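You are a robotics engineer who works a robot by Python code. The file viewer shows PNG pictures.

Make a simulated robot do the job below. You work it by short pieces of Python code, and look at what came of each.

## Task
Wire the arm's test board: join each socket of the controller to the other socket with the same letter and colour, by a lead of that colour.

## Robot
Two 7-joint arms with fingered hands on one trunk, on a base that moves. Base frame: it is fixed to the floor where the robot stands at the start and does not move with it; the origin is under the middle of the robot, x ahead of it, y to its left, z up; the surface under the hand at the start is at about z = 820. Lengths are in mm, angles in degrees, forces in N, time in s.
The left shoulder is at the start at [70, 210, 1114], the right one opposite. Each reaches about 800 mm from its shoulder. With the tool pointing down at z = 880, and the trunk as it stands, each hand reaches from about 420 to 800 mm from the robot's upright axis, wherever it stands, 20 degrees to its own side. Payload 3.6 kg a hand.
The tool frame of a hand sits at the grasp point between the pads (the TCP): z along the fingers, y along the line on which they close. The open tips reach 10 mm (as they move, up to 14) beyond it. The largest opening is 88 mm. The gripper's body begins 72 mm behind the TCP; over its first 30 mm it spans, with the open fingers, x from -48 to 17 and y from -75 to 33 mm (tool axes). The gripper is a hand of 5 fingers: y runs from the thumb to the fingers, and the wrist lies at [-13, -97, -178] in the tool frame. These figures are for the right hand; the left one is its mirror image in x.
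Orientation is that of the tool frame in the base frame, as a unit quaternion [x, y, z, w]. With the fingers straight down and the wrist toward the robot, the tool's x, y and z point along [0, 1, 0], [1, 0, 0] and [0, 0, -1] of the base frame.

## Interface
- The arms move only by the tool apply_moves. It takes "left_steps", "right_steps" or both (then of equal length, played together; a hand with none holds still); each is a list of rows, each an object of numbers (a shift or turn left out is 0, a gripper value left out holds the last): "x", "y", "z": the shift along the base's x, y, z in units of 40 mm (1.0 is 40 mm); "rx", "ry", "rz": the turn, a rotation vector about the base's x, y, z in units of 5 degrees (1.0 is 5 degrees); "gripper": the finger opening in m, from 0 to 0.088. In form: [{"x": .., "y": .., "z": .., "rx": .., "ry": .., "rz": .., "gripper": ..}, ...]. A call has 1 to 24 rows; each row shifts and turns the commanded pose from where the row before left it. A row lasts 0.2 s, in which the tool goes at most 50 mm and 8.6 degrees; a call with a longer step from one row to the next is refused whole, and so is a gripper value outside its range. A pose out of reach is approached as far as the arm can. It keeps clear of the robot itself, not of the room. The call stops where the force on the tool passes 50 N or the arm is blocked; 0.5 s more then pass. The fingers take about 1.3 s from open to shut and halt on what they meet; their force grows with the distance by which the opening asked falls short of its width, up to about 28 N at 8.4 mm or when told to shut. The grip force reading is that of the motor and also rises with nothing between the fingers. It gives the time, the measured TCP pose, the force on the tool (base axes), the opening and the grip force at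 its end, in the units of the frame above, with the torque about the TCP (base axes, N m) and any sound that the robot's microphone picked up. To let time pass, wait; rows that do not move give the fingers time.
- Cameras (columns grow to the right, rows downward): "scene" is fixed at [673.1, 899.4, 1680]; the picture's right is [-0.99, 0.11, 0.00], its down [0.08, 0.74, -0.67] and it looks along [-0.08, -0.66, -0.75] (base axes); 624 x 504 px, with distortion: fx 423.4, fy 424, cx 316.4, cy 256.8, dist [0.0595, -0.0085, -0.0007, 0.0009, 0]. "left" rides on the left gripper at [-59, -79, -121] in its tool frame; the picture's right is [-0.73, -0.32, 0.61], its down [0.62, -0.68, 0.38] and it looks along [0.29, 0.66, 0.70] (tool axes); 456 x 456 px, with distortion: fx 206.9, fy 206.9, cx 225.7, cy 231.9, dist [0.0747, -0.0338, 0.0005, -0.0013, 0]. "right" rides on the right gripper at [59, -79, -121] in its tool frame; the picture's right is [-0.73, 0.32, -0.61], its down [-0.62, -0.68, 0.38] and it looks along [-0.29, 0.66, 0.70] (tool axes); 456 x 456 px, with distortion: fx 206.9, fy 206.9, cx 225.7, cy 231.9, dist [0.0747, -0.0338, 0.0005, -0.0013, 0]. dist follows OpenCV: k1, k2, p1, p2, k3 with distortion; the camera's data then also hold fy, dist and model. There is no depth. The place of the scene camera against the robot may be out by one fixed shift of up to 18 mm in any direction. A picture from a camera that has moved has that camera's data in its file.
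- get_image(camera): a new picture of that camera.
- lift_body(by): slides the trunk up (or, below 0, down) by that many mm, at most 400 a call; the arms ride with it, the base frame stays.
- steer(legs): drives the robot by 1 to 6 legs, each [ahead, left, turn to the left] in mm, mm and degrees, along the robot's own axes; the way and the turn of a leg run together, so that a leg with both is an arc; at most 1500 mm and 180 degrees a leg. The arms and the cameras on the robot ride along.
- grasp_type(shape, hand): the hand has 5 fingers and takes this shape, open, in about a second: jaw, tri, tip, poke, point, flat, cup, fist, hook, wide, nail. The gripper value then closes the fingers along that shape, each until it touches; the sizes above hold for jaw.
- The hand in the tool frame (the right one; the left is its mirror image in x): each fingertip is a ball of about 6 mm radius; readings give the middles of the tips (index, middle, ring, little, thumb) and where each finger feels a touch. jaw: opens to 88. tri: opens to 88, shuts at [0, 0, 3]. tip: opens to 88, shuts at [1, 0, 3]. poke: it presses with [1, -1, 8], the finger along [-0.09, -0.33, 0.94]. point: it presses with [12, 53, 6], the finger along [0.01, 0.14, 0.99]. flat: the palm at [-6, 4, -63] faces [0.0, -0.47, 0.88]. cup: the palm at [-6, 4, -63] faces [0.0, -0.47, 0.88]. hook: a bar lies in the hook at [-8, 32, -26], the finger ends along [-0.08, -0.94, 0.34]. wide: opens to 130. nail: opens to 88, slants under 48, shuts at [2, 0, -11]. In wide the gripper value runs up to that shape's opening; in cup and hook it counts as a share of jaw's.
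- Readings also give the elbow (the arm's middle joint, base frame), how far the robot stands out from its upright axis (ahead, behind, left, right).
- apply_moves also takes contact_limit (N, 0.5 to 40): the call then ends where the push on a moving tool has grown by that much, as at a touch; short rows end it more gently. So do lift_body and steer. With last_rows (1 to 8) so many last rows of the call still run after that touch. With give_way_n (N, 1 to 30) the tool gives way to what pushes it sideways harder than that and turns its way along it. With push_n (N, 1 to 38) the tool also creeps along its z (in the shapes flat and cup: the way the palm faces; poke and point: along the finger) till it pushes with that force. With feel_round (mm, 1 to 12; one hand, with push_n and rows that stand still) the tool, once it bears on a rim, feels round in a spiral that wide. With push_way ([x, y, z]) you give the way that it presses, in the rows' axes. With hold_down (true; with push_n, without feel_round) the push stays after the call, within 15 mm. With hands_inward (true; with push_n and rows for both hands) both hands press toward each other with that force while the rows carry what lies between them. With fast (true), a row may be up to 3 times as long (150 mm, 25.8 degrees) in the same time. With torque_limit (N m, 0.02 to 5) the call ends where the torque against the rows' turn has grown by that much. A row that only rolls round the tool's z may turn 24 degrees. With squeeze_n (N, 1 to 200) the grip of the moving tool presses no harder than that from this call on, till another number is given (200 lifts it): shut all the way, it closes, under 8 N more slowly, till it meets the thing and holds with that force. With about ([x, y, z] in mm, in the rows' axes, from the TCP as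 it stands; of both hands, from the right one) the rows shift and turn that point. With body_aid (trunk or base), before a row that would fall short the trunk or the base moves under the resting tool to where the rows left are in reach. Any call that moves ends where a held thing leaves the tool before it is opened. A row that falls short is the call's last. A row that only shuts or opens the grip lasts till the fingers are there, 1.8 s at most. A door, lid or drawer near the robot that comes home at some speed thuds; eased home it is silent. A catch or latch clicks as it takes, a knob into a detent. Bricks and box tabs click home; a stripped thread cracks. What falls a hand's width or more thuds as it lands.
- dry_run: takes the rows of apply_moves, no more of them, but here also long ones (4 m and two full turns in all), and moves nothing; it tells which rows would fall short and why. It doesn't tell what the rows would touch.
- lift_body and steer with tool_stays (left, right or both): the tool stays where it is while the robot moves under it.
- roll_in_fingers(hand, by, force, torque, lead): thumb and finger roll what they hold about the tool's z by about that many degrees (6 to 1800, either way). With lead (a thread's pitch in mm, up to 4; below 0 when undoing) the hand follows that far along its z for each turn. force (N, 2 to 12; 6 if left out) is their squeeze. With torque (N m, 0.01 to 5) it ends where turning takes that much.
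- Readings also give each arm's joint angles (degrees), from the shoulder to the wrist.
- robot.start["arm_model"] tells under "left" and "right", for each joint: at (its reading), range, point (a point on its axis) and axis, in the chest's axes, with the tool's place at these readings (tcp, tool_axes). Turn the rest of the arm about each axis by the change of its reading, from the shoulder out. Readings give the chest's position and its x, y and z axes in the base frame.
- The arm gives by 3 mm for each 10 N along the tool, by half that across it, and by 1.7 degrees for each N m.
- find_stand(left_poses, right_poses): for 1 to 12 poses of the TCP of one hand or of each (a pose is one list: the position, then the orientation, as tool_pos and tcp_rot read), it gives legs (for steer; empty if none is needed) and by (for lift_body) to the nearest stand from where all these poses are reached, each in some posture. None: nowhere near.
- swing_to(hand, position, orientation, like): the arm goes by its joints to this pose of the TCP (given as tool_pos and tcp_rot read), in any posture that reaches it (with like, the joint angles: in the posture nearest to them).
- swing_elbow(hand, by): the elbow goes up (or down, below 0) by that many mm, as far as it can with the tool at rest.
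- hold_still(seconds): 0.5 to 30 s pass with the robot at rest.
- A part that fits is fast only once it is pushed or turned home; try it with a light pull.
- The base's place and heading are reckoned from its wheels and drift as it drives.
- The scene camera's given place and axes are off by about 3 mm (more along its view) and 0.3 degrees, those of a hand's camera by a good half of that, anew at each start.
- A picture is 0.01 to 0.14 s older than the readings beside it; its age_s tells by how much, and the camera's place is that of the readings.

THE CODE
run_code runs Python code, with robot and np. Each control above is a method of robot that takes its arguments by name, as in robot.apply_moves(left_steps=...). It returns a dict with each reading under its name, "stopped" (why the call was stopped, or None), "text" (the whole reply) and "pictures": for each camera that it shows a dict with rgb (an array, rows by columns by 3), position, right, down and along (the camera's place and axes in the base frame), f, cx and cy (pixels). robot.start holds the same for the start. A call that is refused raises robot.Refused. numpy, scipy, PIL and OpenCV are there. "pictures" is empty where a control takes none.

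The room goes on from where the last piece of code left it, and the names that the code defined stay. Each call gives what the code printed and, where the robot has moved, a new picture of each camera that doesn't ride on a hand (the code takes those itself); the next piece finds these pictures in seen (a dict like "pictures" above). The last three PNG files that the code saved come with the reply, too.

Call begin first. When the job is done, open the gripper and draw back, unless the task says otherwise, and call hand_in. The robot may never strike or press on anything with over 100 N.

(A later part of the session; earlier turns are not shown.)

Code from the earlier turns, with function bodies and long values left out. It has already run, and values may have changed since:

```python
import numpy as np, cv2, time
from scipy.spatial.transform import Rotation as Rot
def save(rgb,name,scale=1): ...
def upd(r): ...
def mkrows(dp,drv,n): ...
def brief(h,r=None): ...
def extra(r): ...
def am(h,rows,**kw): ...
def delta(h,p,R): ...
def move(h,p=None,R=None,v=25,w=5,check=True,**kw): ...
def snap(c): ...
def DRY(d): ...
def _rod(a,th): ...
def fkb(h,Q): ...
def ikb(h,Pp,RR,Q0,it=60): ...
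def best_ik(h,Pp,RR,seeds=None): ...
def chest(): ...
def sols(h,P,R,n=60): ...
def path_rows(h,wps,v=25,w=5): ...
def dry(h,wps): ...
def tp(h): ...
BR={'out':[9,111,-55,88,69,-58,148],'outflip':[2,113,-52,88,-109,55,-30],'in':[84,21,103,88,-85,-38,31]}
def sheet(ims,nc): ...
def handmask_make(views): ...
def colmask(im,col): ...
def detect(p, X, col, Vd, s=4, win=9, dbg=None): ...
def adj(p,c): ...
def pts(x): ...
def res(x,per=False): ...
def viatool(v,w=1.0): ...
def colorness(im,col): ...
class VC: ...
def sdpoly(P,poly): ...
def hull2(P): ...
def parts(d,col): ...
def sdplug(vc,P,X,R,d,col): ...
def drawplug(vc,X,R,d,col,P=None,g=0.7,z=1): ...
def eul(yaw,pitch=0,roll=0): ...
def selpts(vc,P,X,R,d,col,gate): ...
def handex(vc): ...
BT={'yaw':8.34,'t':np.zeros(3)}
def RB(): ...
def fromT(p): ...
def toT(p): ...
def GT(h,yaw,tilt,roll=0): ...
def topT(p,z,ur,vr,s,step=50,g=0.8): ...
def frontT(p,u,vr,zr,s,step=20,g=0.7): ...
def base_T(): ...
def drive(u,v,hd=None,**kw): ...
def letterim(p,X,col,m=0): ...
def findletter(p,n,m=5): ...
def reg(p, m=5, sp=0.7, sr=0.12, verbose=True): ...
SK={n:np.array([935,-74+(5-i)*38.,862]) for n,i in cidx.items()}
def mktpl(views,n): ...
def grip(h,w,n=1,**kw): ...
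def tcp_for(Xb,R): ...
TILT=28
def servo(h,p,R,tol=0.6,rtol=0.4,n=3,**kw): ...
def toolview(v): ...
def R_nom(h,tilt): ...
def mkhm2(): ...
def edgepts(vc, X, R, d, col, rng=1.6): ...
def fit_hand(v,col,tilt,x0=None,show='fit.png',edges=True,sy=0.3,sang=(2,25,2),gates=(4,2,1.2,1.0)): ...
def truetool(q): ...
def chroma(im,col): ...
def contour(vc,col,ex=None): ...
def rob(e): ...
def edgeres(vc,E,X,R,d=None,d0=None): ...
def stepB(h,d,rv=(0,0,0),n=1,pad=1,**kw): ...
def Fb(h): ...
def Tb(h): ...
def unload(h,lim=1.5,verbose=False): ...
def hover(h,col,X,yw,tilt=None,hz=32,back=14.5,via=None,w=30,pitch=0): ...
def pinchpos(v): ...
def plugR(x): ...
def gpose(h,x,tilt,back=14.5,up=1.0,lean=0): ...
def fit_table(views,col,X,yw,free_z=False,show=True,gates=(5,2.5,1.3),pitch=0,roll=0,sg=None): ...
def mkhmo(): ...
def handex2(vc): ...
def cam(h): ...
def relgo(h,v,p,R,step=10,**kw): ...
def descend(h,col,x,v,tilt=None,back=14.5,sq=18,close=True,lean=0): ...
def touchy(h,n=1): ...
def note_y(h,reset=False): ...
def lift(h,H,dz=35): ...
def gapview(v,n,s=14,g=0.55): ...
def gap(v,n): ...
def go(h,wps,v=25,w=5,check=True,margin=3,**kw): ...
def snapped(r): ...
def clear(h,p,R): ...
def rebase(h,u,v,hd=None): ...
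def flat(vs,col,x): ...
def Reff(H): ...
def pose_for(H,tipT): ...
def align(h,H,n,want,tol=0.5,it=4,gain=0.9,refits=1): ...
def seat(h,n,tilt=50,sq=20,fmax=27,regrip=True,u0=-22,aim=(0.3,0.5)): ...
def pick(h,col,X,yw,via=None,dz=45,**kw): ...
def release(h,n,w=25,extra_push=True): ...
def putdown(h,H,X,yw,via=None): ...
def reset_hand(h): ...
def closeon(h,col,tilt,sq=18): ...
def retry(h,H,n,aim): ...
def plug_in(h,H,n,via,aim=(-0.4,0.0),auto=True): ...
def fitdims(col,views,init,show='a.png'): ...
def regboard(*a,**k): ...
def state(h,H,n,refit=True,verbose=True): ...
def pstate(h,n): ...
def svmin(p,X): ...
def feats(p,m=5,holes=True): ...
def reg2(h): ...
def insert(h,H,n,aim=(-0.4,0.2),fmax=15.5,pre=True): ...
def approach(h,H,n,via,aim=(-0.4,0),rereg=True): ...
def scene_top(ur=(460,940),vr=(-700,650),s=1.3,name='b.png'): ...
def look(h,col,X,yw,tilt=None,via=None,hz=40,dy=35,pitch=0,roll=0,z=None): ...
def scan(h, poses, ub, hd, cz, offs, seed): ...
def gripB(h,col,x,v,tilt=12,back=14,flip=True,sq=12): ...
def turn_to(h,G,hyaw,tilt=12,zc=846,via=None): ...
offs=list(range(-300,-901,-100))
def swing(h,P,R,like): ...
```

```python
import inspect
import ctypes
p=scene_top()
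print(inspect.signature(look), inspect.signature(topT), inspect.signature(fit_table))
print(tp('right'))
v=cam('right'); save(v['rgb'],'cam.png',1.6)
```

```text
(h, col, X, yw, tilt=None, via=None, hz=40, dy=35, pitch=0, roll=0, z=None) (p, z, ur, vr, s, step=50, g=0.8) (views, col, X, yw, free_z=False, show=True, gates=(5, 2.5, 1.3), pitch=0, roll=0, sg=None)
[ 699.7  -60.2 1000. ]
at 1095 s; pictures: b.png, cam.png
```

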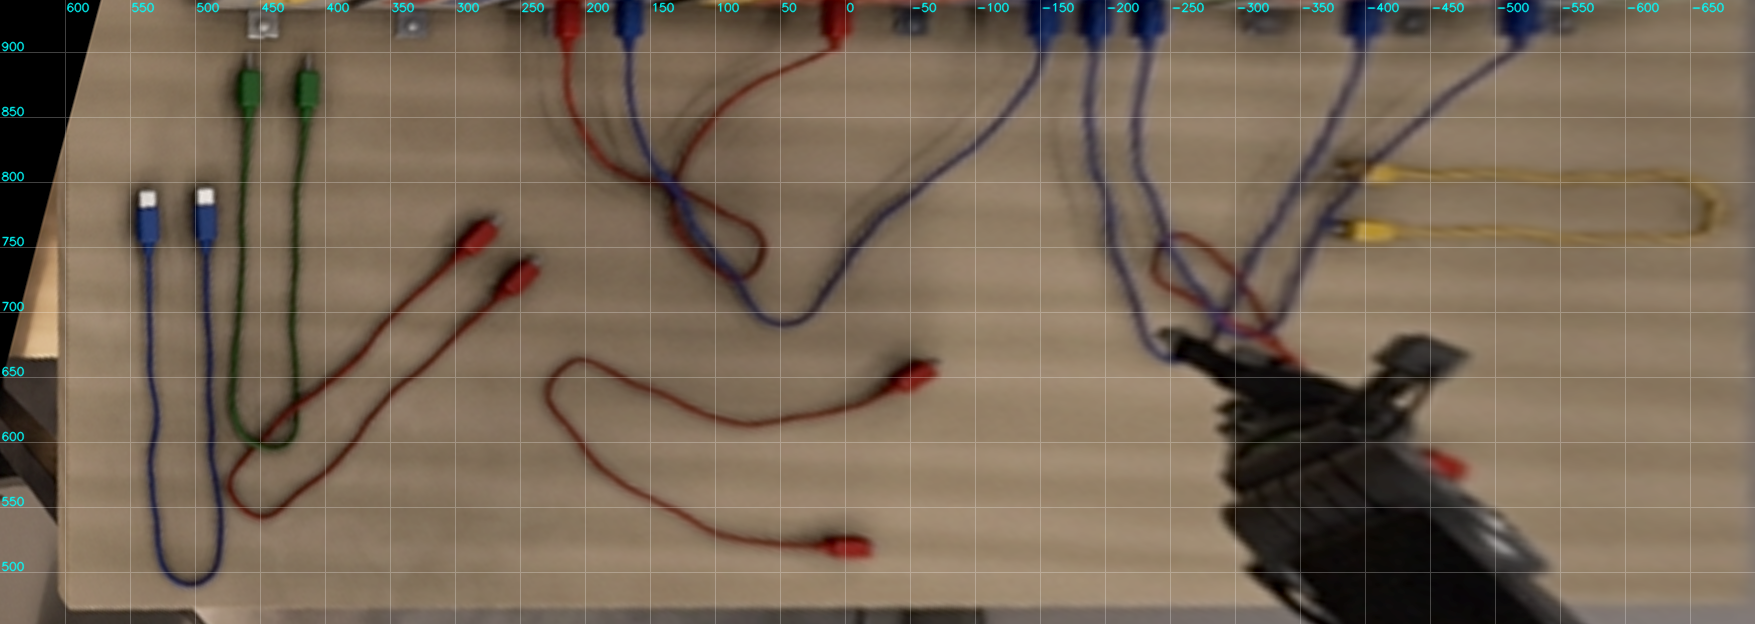

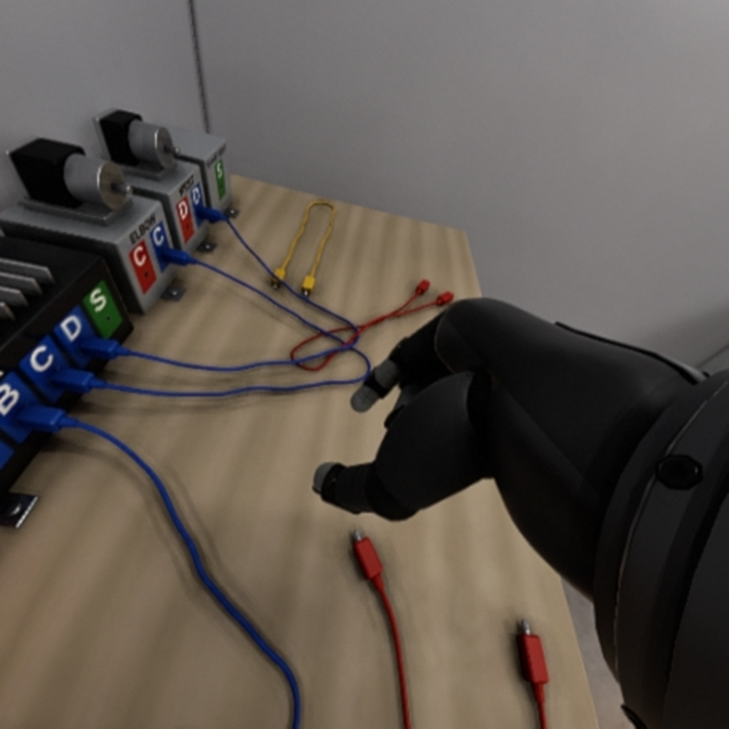

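```python
h='right'
print(BT)
regboard([v])
print(BT)
vs,x=look(h,'r',[658,-67],-62,dy=-35)
print(x)
```

```text
{'yaw': np.float64(8.627186142611185), 't': array([ 1.  , -4.03,  0.  ])}
no features
{'yaw': np.float64(8.627186142611185), 't': array([ 1.  , -4.03,  0.  ])}
plug [662.5 -60.4 827.3 -58.6   0.    0. ] n [181] res 0.20
plug [662.3 -60.3 827.  -59.7   2.9  -1. ] n [164, 173] res 0.25
[662.31 -60.27 827.04 -59.69   2.88  -0.97]
at 1103 s; pictures: scene, cam.png, tab.png
```

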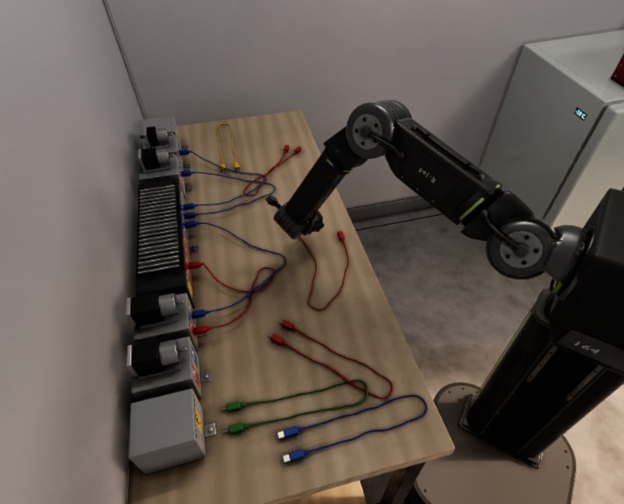

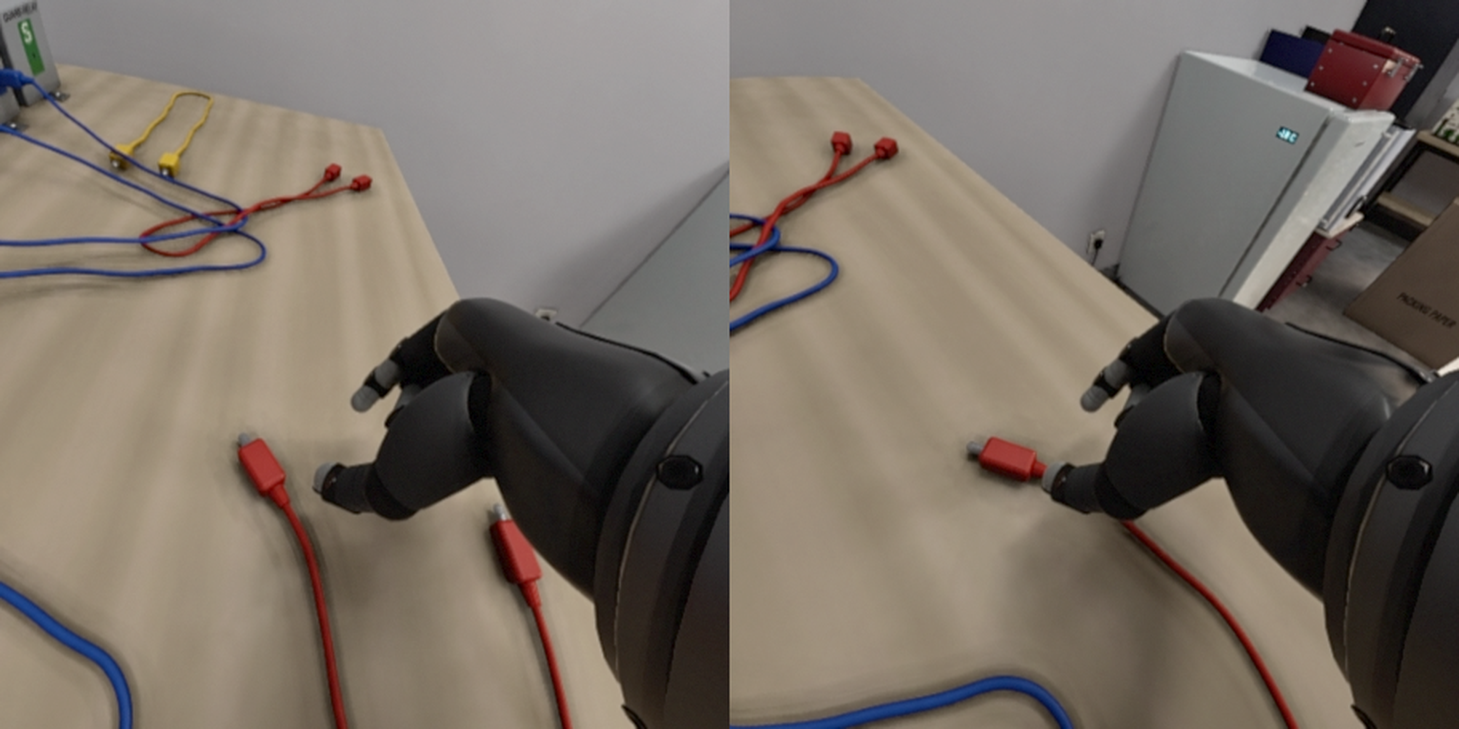

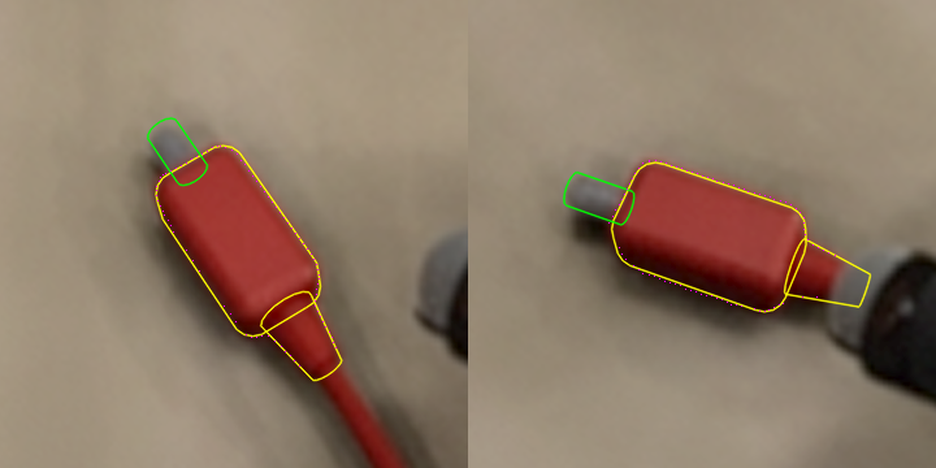

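```python
x=flat(vs,'r',x)
H=descend(h,'r',x,vs[1])
H=lift(h,H,45)
print(brief(h))
```

```text
plug [662.5 -60.3 827.5 -58.7   0.    0. ] n [174] res 0.21
plug [662.7 -60.4 827.5 -58.6   0.    0. ] n [95] res 0.22
down [653.9 -46.7 831.5] err [-1.3  1.1 -1.1] [ 0.1  0.1 -0.2] w 31.0
right pos [654.4, 48.1, 831.3] F [-0.09, -0.03, 0.08] w 8.2 gf 17.7 q [35, 108, -113, 78, -92, 52, 2] ['right_touch: [[0.5, 7.2, 2.8], -, -, -, [-0.1, -8.2, 2.1]]']
in hand [-14.7  -0.5   1.    2.2   0.5   0.1] tip(tool) [20.73 -1.46 15.43] n 53 0 res 0.25
[653.5 -46.3 877.5] [-0.3  0.8 -0.5] gf 17.8 ['right_touch: [[0.5, 6.4, 3.0], -, -, -, [0.1, -7.6, 2.2]]']
in hand [-14.8  -0.7   1.1   1.6  -0.    0.3] tip(tool) [20.92 -1.39 15.3 ] n 69 0 res 0.14
right pos [654.1, 48.2, 877.5] F [-0.4, 0.7, -0.5] w 8.2 gf 17.8 q [35, 116, -106, 83, -94, 57, -1]
at 1118 s; pictures: scene, pre.png, fit.png
```

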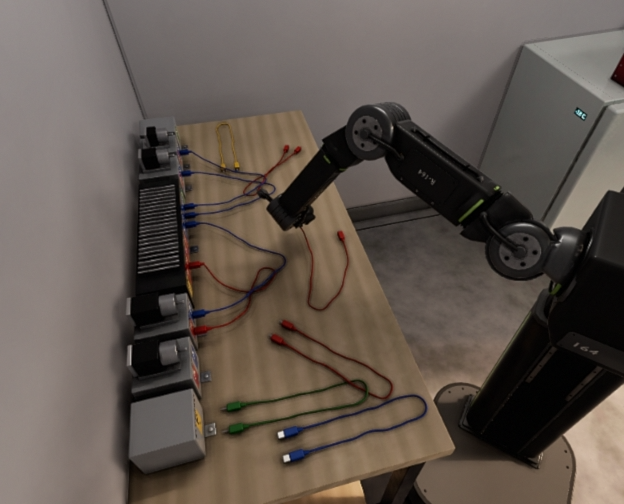

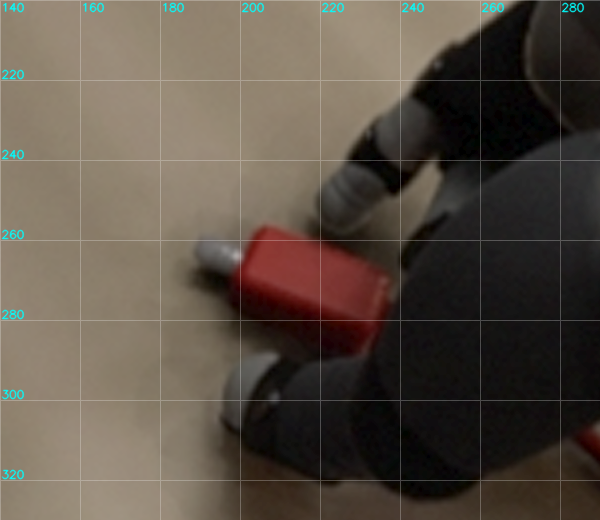

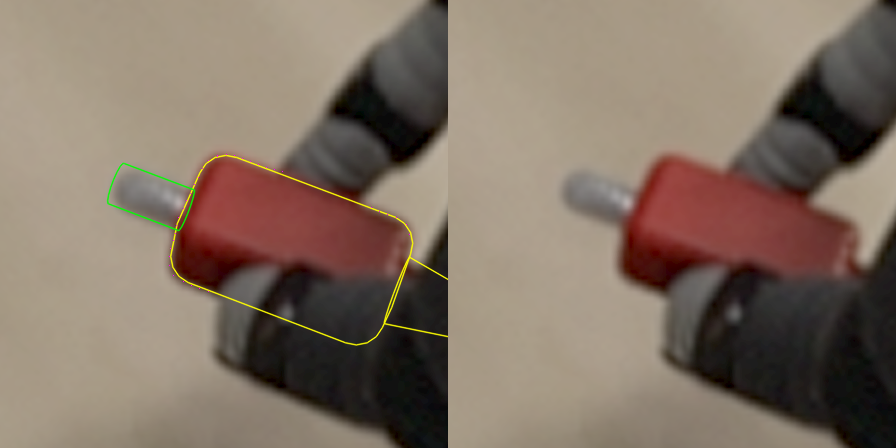

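```python
via=[(fromT([700,-30,905]),GT(h,-30,28)),(fromT([790,-10,900]),GT(h,10,28))]
p,R=pose_for(H,SK['crC']+[10,0,0])
print(dry(h,via+[(p,R)]))
ok,H=plug_in(h,H,'crC',via)
print(ok)
```

```text
every row is in reach
['right_touch: [[1.4, 7.0, 3.2], -, -, -, [0.8, -8.1, 1.6]]']
['right_touch: [[1.4, 6.7, 2.9], -, -, -, [-0.1, -8.2, 2.0]]']
right pos [869.6, 127.7, 865.0] F [0.26, 0.11, 0.18] w 7.7 gf 17.5 q [1, 101, -76, 58, -101, 22, -37]
board shift [ 2.72  0.24 -0.07] n [11, 7] rms 0.13 view corr [[0.5, 0.2, 0.1], [-0.3, -0.5, -0.8]]
in hand [-16.   -0.7   1.1  -1.6  -2.2   0.7] tip(tool) [22.5   0.   15.06] n 75 0 res 0.23
tip-socket [-31.33  -1.96   1.36] ypr [-1.6 -2.5  0.6] F [0.3 0.1 0.2]
tip-socket [-14.41   0.02   0.28] ypr [-1.7 -1.2  0.8] F [ 0.6 -0.9 -0.9]
in hand [-15.3  -0.9   1.1   0.2  -1.3   0.7] tip(tool) [21.65 -0.98 15.12] n 72 0 res 0.33
tip-socket [-5.58 -0.87 -0.23] ypr [ 0.2 -0.3  0.8] F [0.7 1.  0.2]
  tip [-3.6 -1.1 -0.4] F [-0.1  0.   0. ] x (1.5, 1.2)  
  tip [-1.7 -0.1 -0.6] F [-0.2  0.4  0.1] x (0.5, 0.9)  
  tip [0.5 0.9 0.3] F [0.1 0.  0.2] x (0.4, -0.3)  
  tip [ 0.7 -0.3  0.1] F [-0.5 -0.5 -0.3] x (1.1, 0.1)  
  tip [ 2.4 -1.2  0.5] F [-2.5 -0.6 -0.2] x (0.5, -0.5)  
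  tip [ 3.  -1.4  0.6] F [-3.5 -0.4 -0.2] x (1.1, 0.0)  
  tip [ 4.4 -1.3 -0.3] F [-5.5 -0.8  0.4] x (1.9, -0.9)  
  tip [ 5.4 -0.7 -1.3] F [-7.4 -0.9  0.8] x (1.4, 1.0)  
  tip [ 7.7 -0.3  0.9] F [-9.6 -0.8  0.8] x (1.5, -1.4)  
  tip [10.2  0.2  1.1] F [-10.   -0.6   0.8] x (0.7, -0.2) SNAP 

final push [-12.4   1.8   0. ]
released; gap -0.9 []
True
at 1160 s; pictures: scene, fit.png, ins.png, rel.png
```

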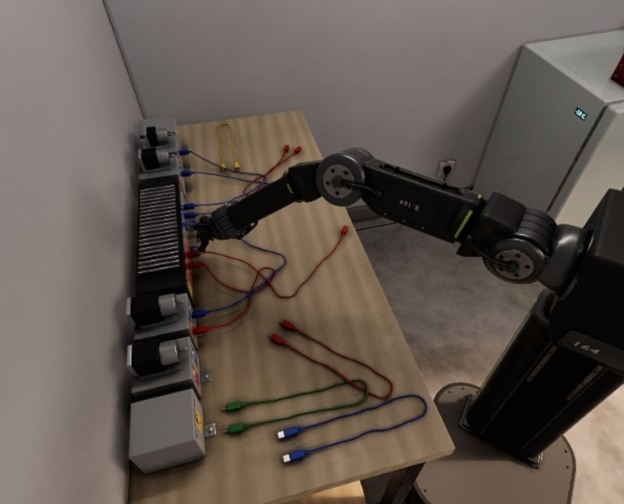

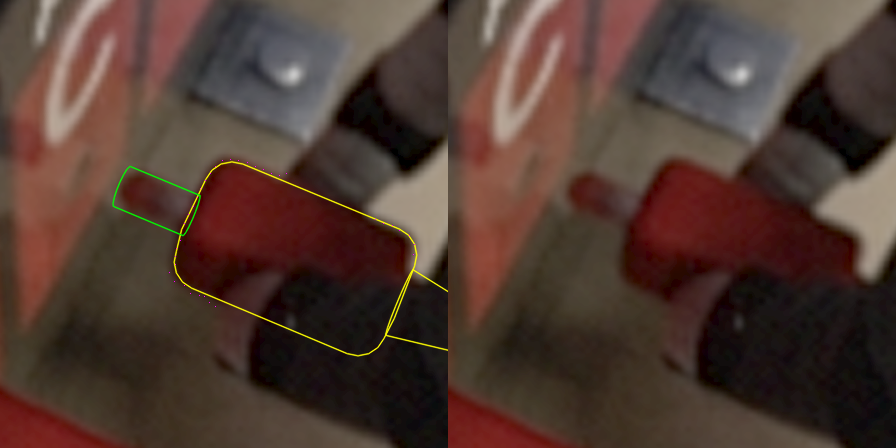

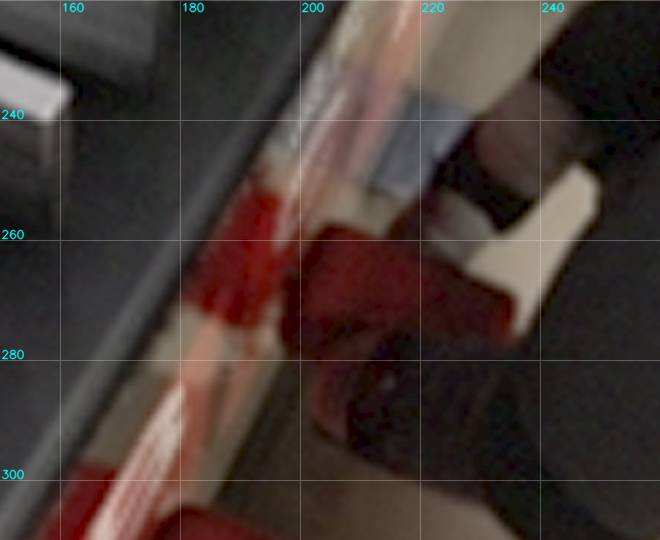

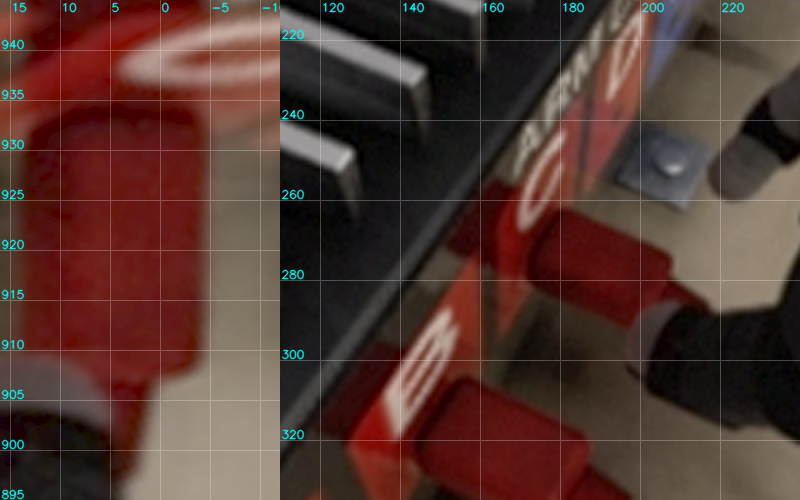

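```python
print(tp(h))
go(h,[(fromT([840,0,915]),GT(h,0,28)),(fromT([700,-40,940]),GT(h,-40,28))]); am(h,[{}])
v=cam(h); save(v['rgb'],'cam.png',1.6)
save(topT(v,827,(460,800),(-350,200),2.0),'a.png')
p=scene_top()
```

```text
[899.7   1.7 889.5]
at 1166 s; pictures: scene, cam.png, a.png, b.png
```

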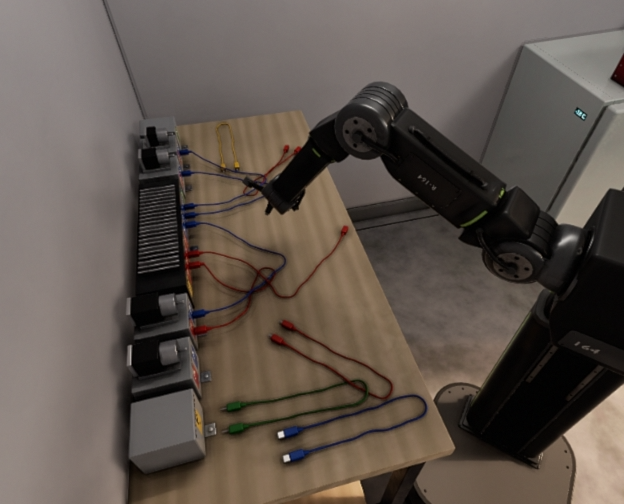

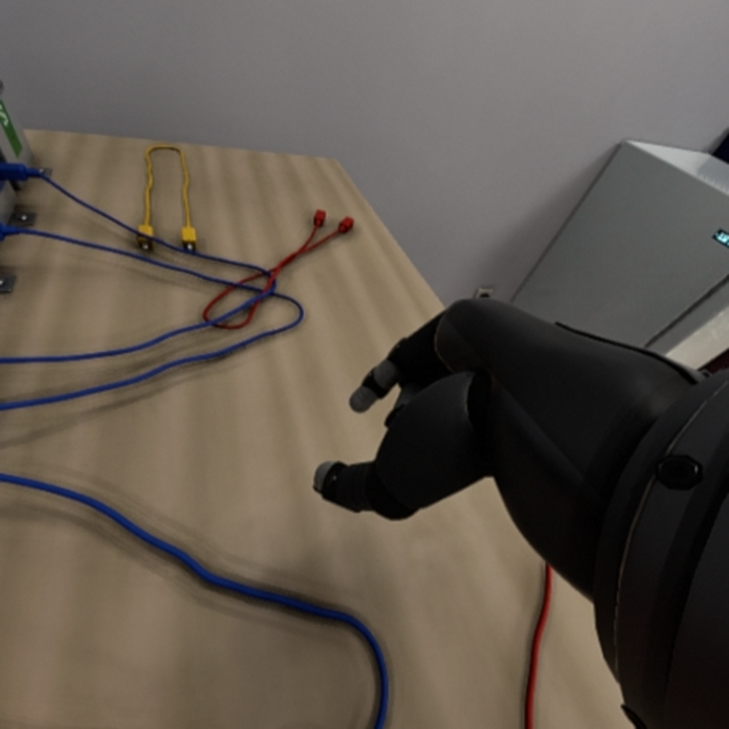

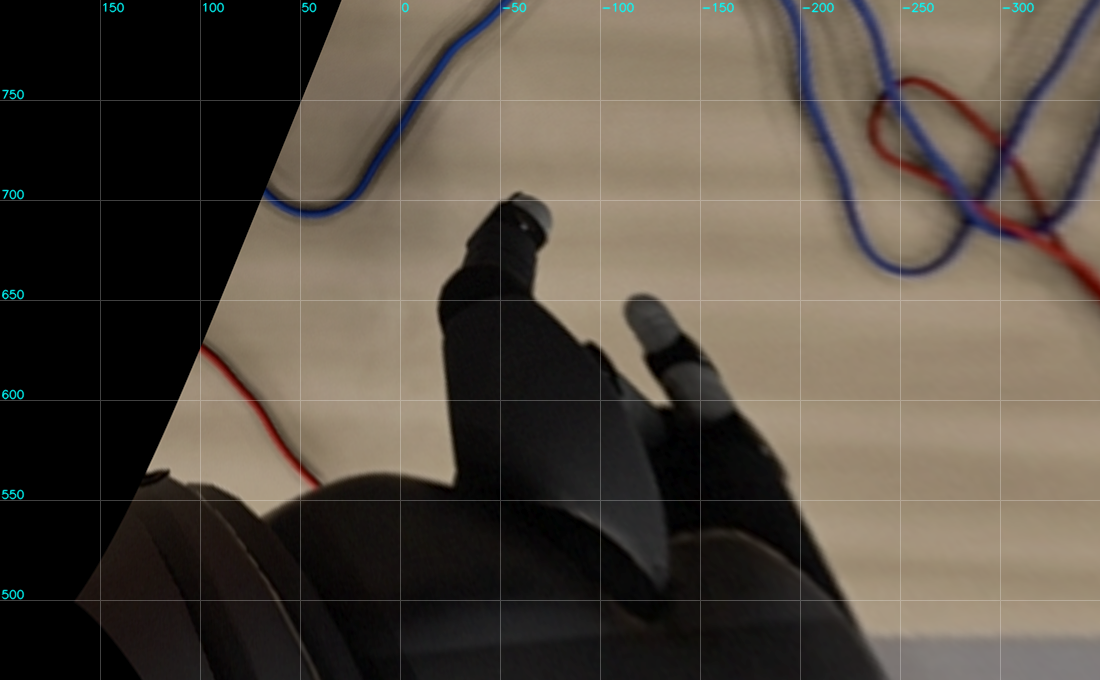

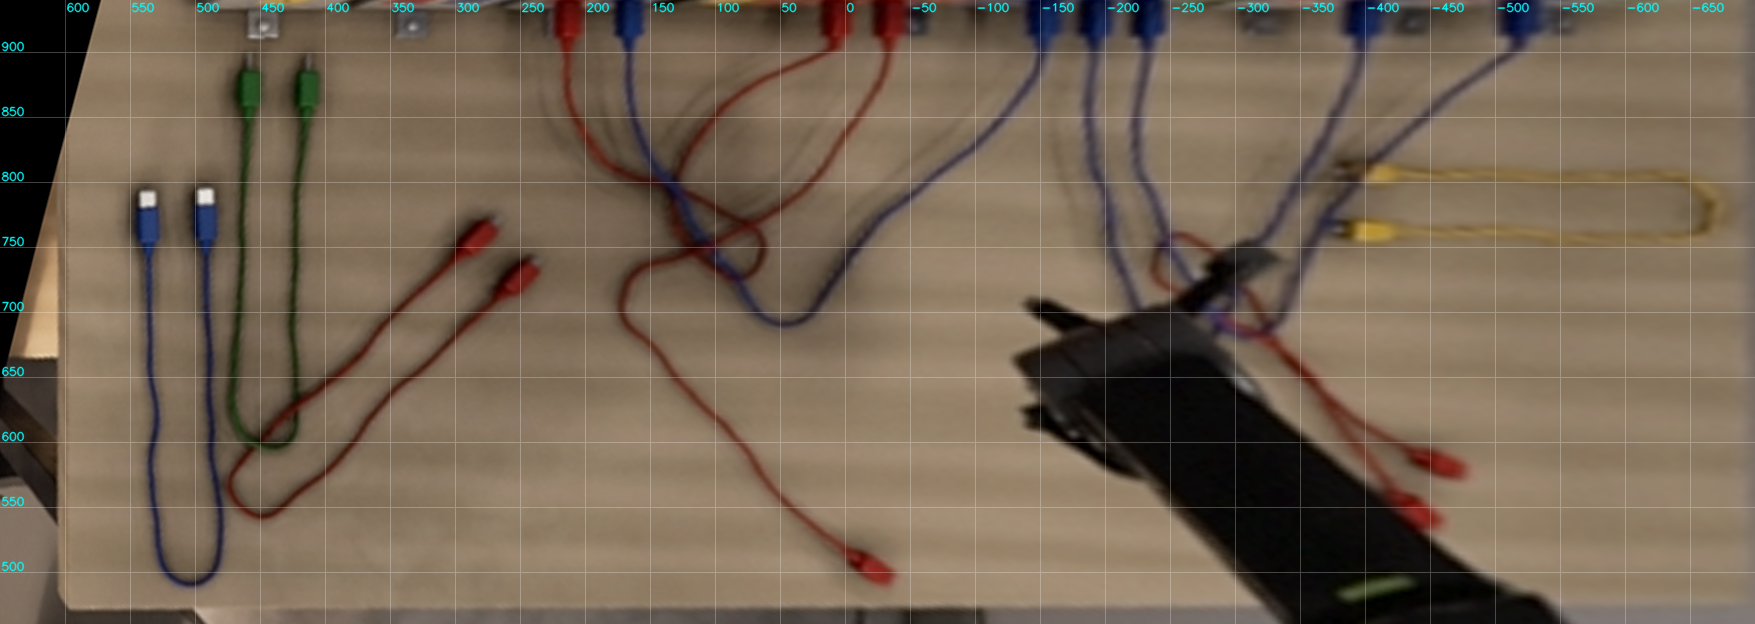

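```python
for yw in (-100,-122,-130):
    print(yw, dry(h,[(fromT([560,0,890]),GT(h,-85,28)),(fromT([510,-10,875]),GT(h,yw,28)),(fromT([502,-25,832]),GT(h,yw,28))]))
print(brief(h))
```

```text
-100 every row is in reach
-122 every row is in reach
-130 every row is in reach
right pos [703.2, 62.3, 939.7] F [-0.35, 0.86, 0.07] w 28.4 gf 0.1 q [-1, 122, -90, 88, -86, 35, -11]
at 1169 s; pictures: scene
```

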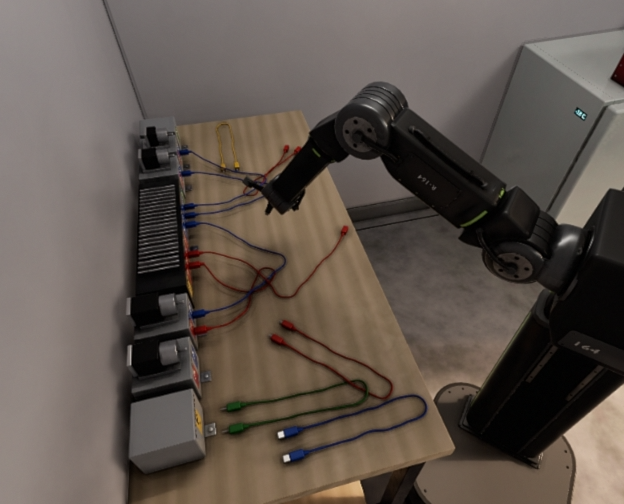

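```python
vs,x=look(h,'r',[496,-32],-122,dy=-35,via=[(fromT([580,0,900]),GT(h,-70,28))])
print(x, brief(h))
```

```text
plug [ 497.7  -29.7  827.3 -125.9    0.     0. ] n [182] res 0.20
plug [ 497.1  -29.5  825.7 -126.3    0.9   -2.8] n [183, 169] res 0.21
[ 497.05  -29.45  825.74 -126.29    0.93   -2.8 ] right pos [517.7, 83.8, 866.8] F [0.4, 0.2, -0.47] w 28.4 gf 0.1 q [10, 109, -107, 77, -30, 66, 10]
at 1177 s; pictures: scene, cam.png, tab.png
```

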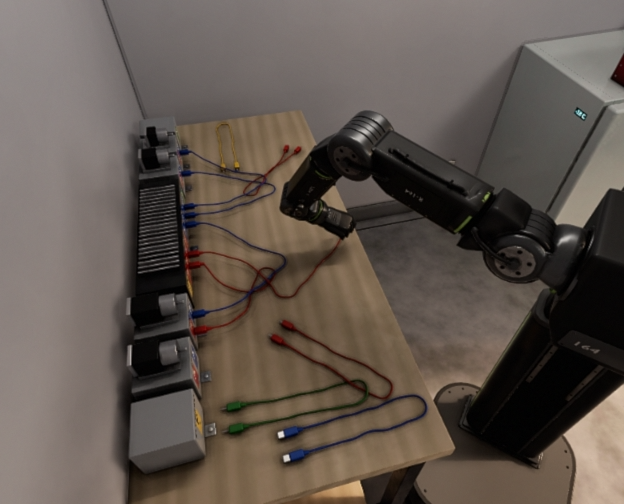

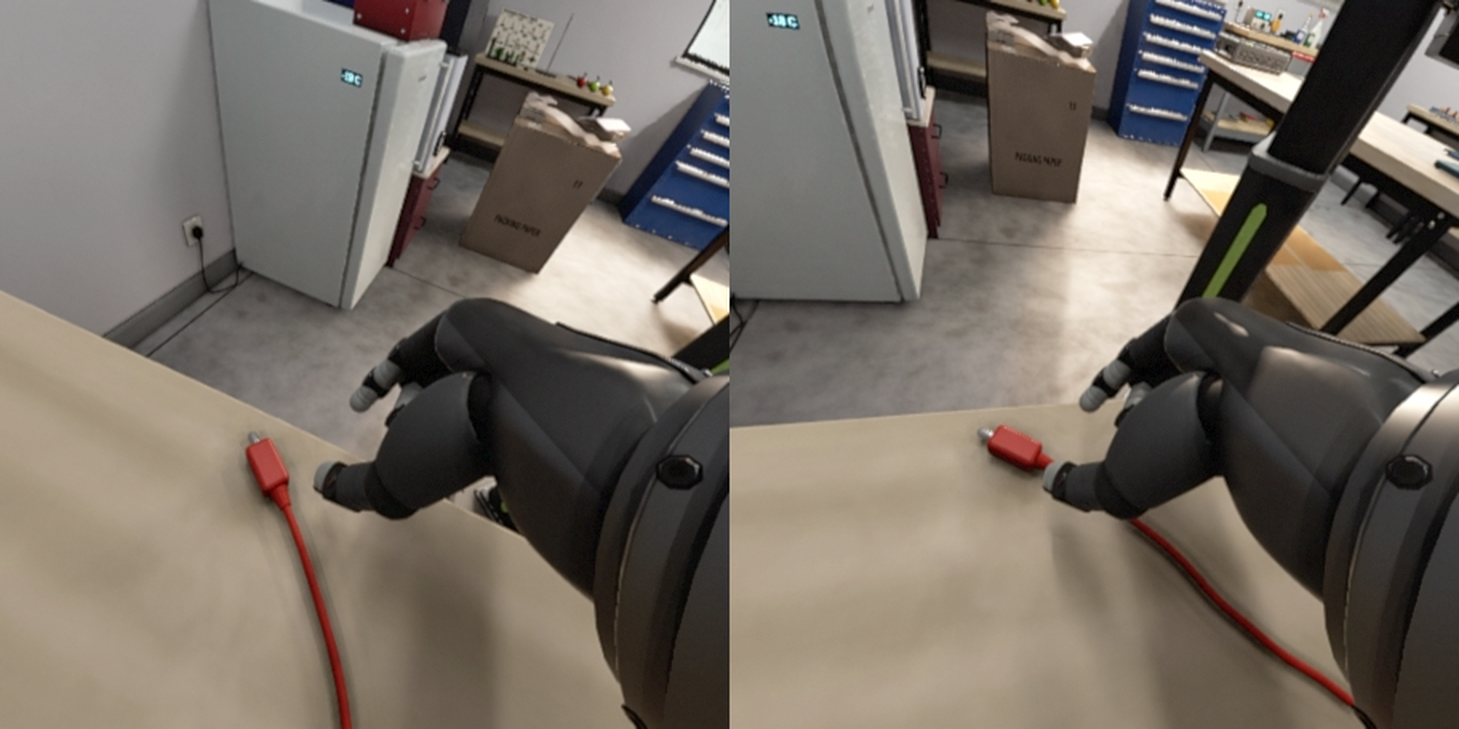

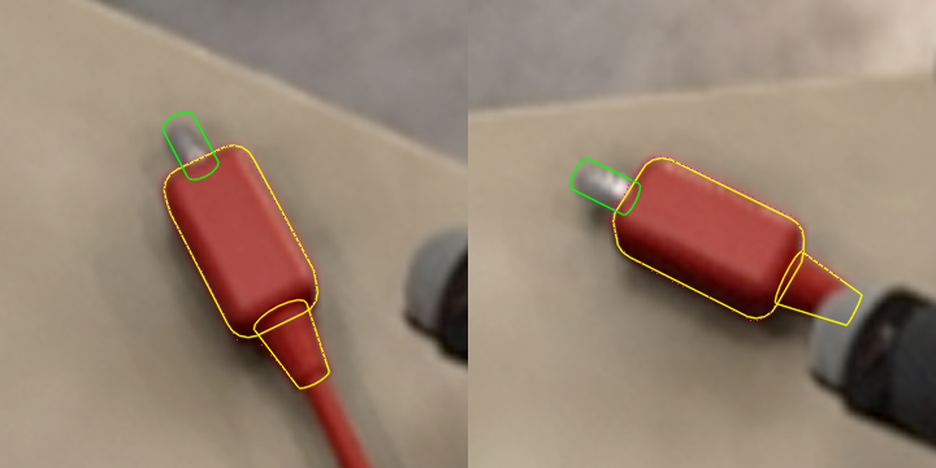

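```python
x=flat(vs,'r',x)
H=descend(h,'r',x,vs[1])
H=lift(h,H,45)
print(brief(h))
```

```text
plug [ 497.8  -29.6  827.5 -126.1    0.     0. ] n [175] res 0.20
plug [ 498.6  -28.9  827.5 -125.4    0.     0. ] n [103] res 0.17
down [508.1 -16.  831.5] err [-0.4  0.3  0.2] [-0.4  0.3  0. ] w 28.4
right pos [508.3, 57.7, 831.1] F [-0.2, 0.08, 0.11] w 7.7 gf 18.1 q [12, 100, -118, 65, -19, 66, 3] ['right_touch: [[0.9, 6.5, 3.0], -, -, -, [-0.4, -9.4, 1.9]]']
in hand [-15.5  -1.3   1.6   0.1  -0.    0.2] tip(tool) [21.28 -1.34 16.17] n 76 0 res 0.26
[506.8 -15.  878.9] [ 0.7 -1.1  0.3] gf 17.9 ['right_touch: [[1.3, 5.8, 2.8], -, -, -, [0.4, -9.1, 2.2]]']
in hand [-15.5  -1.5   1.7   0.3  -0.6   0.3] tip(tool) [21.4  -1.66 15.99] n 84 0 res 0.19
right pos [506.8, 58.2, 878.9] F [0.9, -1.0, 0.3] w 7.7 gf 17.9 q [14, 108, -116, 71, -25, 68, 5]
at 1191 s; pictures: scene, pre.png, fit.png
```

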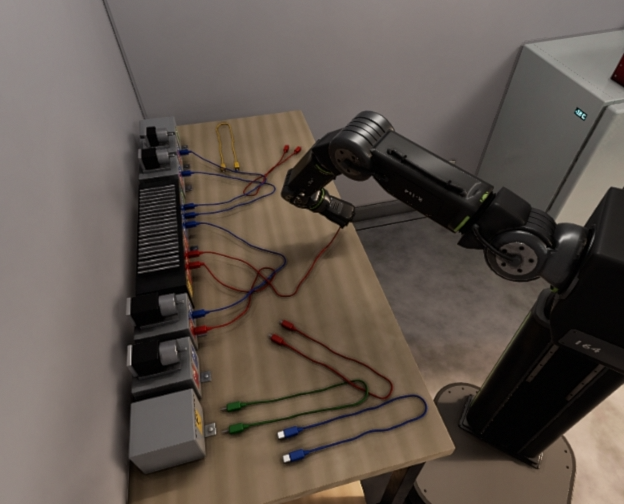

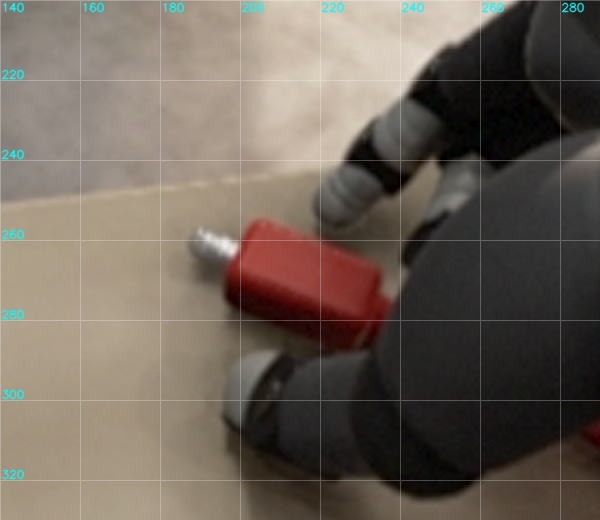

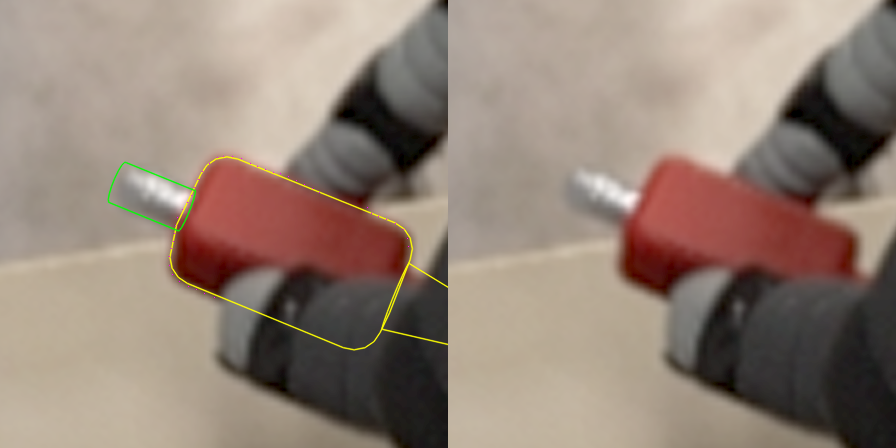

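```python
r=go(h,[(fromT([560,0,905]),GT(h,-90,28)),(fromT([630,20,915]),GT(h,-50,28)),(fromT([690,40,925]),GT(h,-20,28))],v=18,w=4,contact_limit=4)
print(r['stopped'],brief(h))
r=drive(180,190,45,contact_limit=5)
print(tp(h),brief(h))
am(h,[{}]); v=cam(h); save(v['rgb'],'cam.png',1.6)
```

```text
['right_touch: [[1.9, 6.4, 3.0], -, -, -, [0.3, -9.3, 2.5]]']
['right_touch: [[1.1, 6.0, 3.1], -, -, -, [-0.3, -9.1, 2.3]]']
None right pos [677.5, 139.7, 922.4] F [0.2, 0.8, -0.6] w 7.9 gf 17.8 q [-3, 128, -88, 111, -132, 31, 25]
base [188.9 187.   44.7] None ['right_touch: [[1.2, 6.3, 3.2], -, -, -, [0.1, -8.9, 1.2]]']
[ 711.2 -300.2  923.2] right pos [751.4, -193.4, 923.2] F [0.7, -0.6, 0.1] w 7.8 gf 17.9 q [-3, 128, -88, 111, -132, 31, 25]
at 1210 s; pictures: scene, cam.png
```

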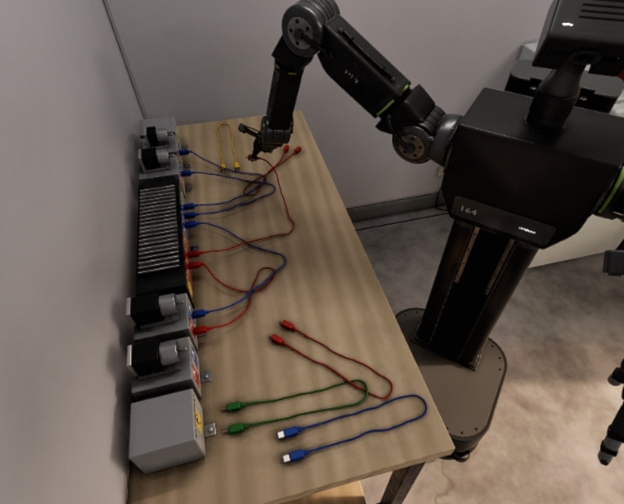

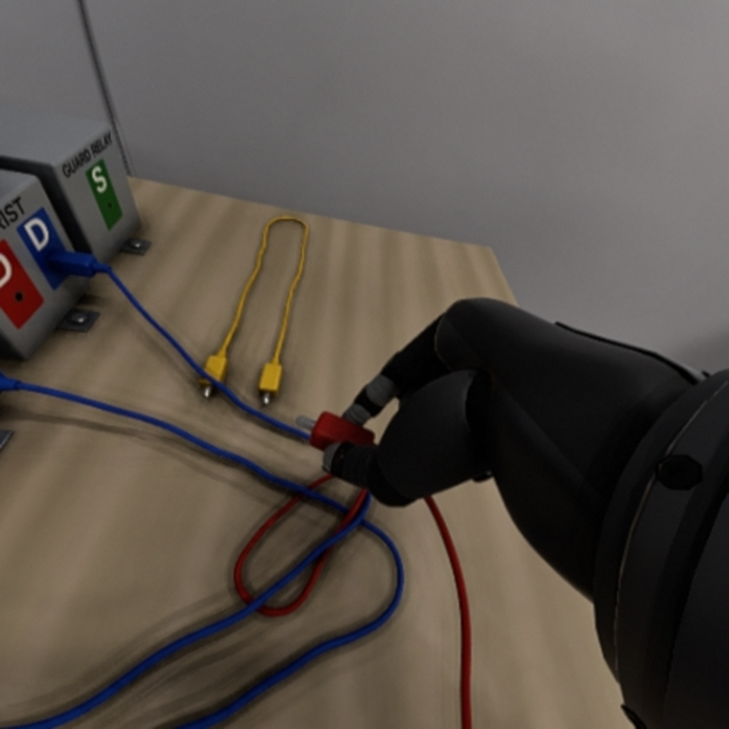

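```python
r=go(h,[(fromT([790,-305,900]),GT(h,25,28))],v=18,w=4,contact_limit=4); am(h,[{}]); v=cam(h); regboard([v]); print(brief(h))
p,R=pose_for(H,SK['urC']+[10,0,0])
print(dry(h,[(p,R)]))
ok,H=plug_in(h,H,'urC',[])
print(ok)
```

```text
['right_touch: [[1.7, 6.1, 3.3], -, -, -, [-0.1, -9.6, 2.0]]']
board shift [-0.66 -2.05 -0.17] n [6] rms 0.09 view corr [[-0.1, 0.3, 0.3]]
right pos [830.6, -186.2, 899.0] F [-0.26, -0.13, -0.03] w 7.8 gf 17.4 q [51, 126, -113, 92, -165, 16, -14]
every row is in reach
['right_touch: [[1.1, 5.5, 3.1], -, -, -, [-0.2, -9.8, 2.9]]']
['right_touch: [[1.1, 6.1, 3.5], -, -, -, [-0.1, -9.0, 2.5]]']
right pos [917.3, -175.3, 867.0] F [0.11, -0.77, -0.36] w 7.4 gf 17.9 q [47, 106, -103, 72, -124, 36, -30]
board shift [-0.66  0.77  0.11] n [6, 4] rms 0.09 view corr [[-0.1, 0.1, 0.4], [-0.1, 0.6, 0.5]]
in hand [-15.9  -1.7   1.6   0.4  -2.    0.9] tip(tool) [22.13 -1.87 15.58] n 90 0 res 0.22
tip-socket [-28.81  -0.32   0.3 ] ypr [ 0.4 -1.8  1.4] F [-0.  -0.8 -0.4]
tip-socket [-14.48   0.16  -0.84] ypr [ 0.3 -1.8  1.2] F [ 0.2 -0.  -0.9]
in hand [-15.4  -1.8   1.6   1.6  -2.3   0.9] tip(tool) [21.7  -2.52 15.13] n 94 0 res 0.28
tip-socket [-6.26  1.03  0.26] ypr [ 1.6 -2.2  1.2] F [-0.8 -0.3 -0.4]
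tip-socket [-4.02 -0.68  0.18] ypr [ 1.6 -2.1  1.2] F [ 0.1  0.2 -1. ]
  tip [-1.7 -0.6  0.6] F [ 0.2 -0.1 -0. ] x (1.1, 0.8)  
  tip [-0.5 -0.1  0.3] F [-0.5  0.4  0.2] x (1.3, 0.5)  
  tip [ 0.4 -1.7  0.8] F [-0.8  1.  -0.2] x (1.0, -0.2)  
  tip [ 2.6 -0.6 -0.6] F [-2.5  0.3  0.4] x (0.1, -0.9)  
  tip [ 2.8 -1.   0.3] F [-3.4 -0.4  0.2] x (1.6, 0.4)  
  tip [ 2.7  0.8 -0.3] F [-5.4 -0.2  0.2] x (1.6, -0.5)  
  tip [4.5 0.6 1.4] F [-7.6 -1.1 -0. ] x (0.7, 0.1)  
  tip [ 5.9 -0.9  1.6] F [-8.7 -0.3  0.5] x (1.0, -0.8)  
  tip [ 6.5 -0.1  3.3] F [-10.7  -0.4   0.2] x (0.2, -0.9)  
  tip [10.3 -0.2  1. ] F [-11.3  -0.7   1.1] x (1.4, 0.1) SNAP 

final push [-13.8   2.    0.6]
released; gap -0.9 []
True
at 1250 s; pictures: scene, fit.png, ins.png, rel.png
```

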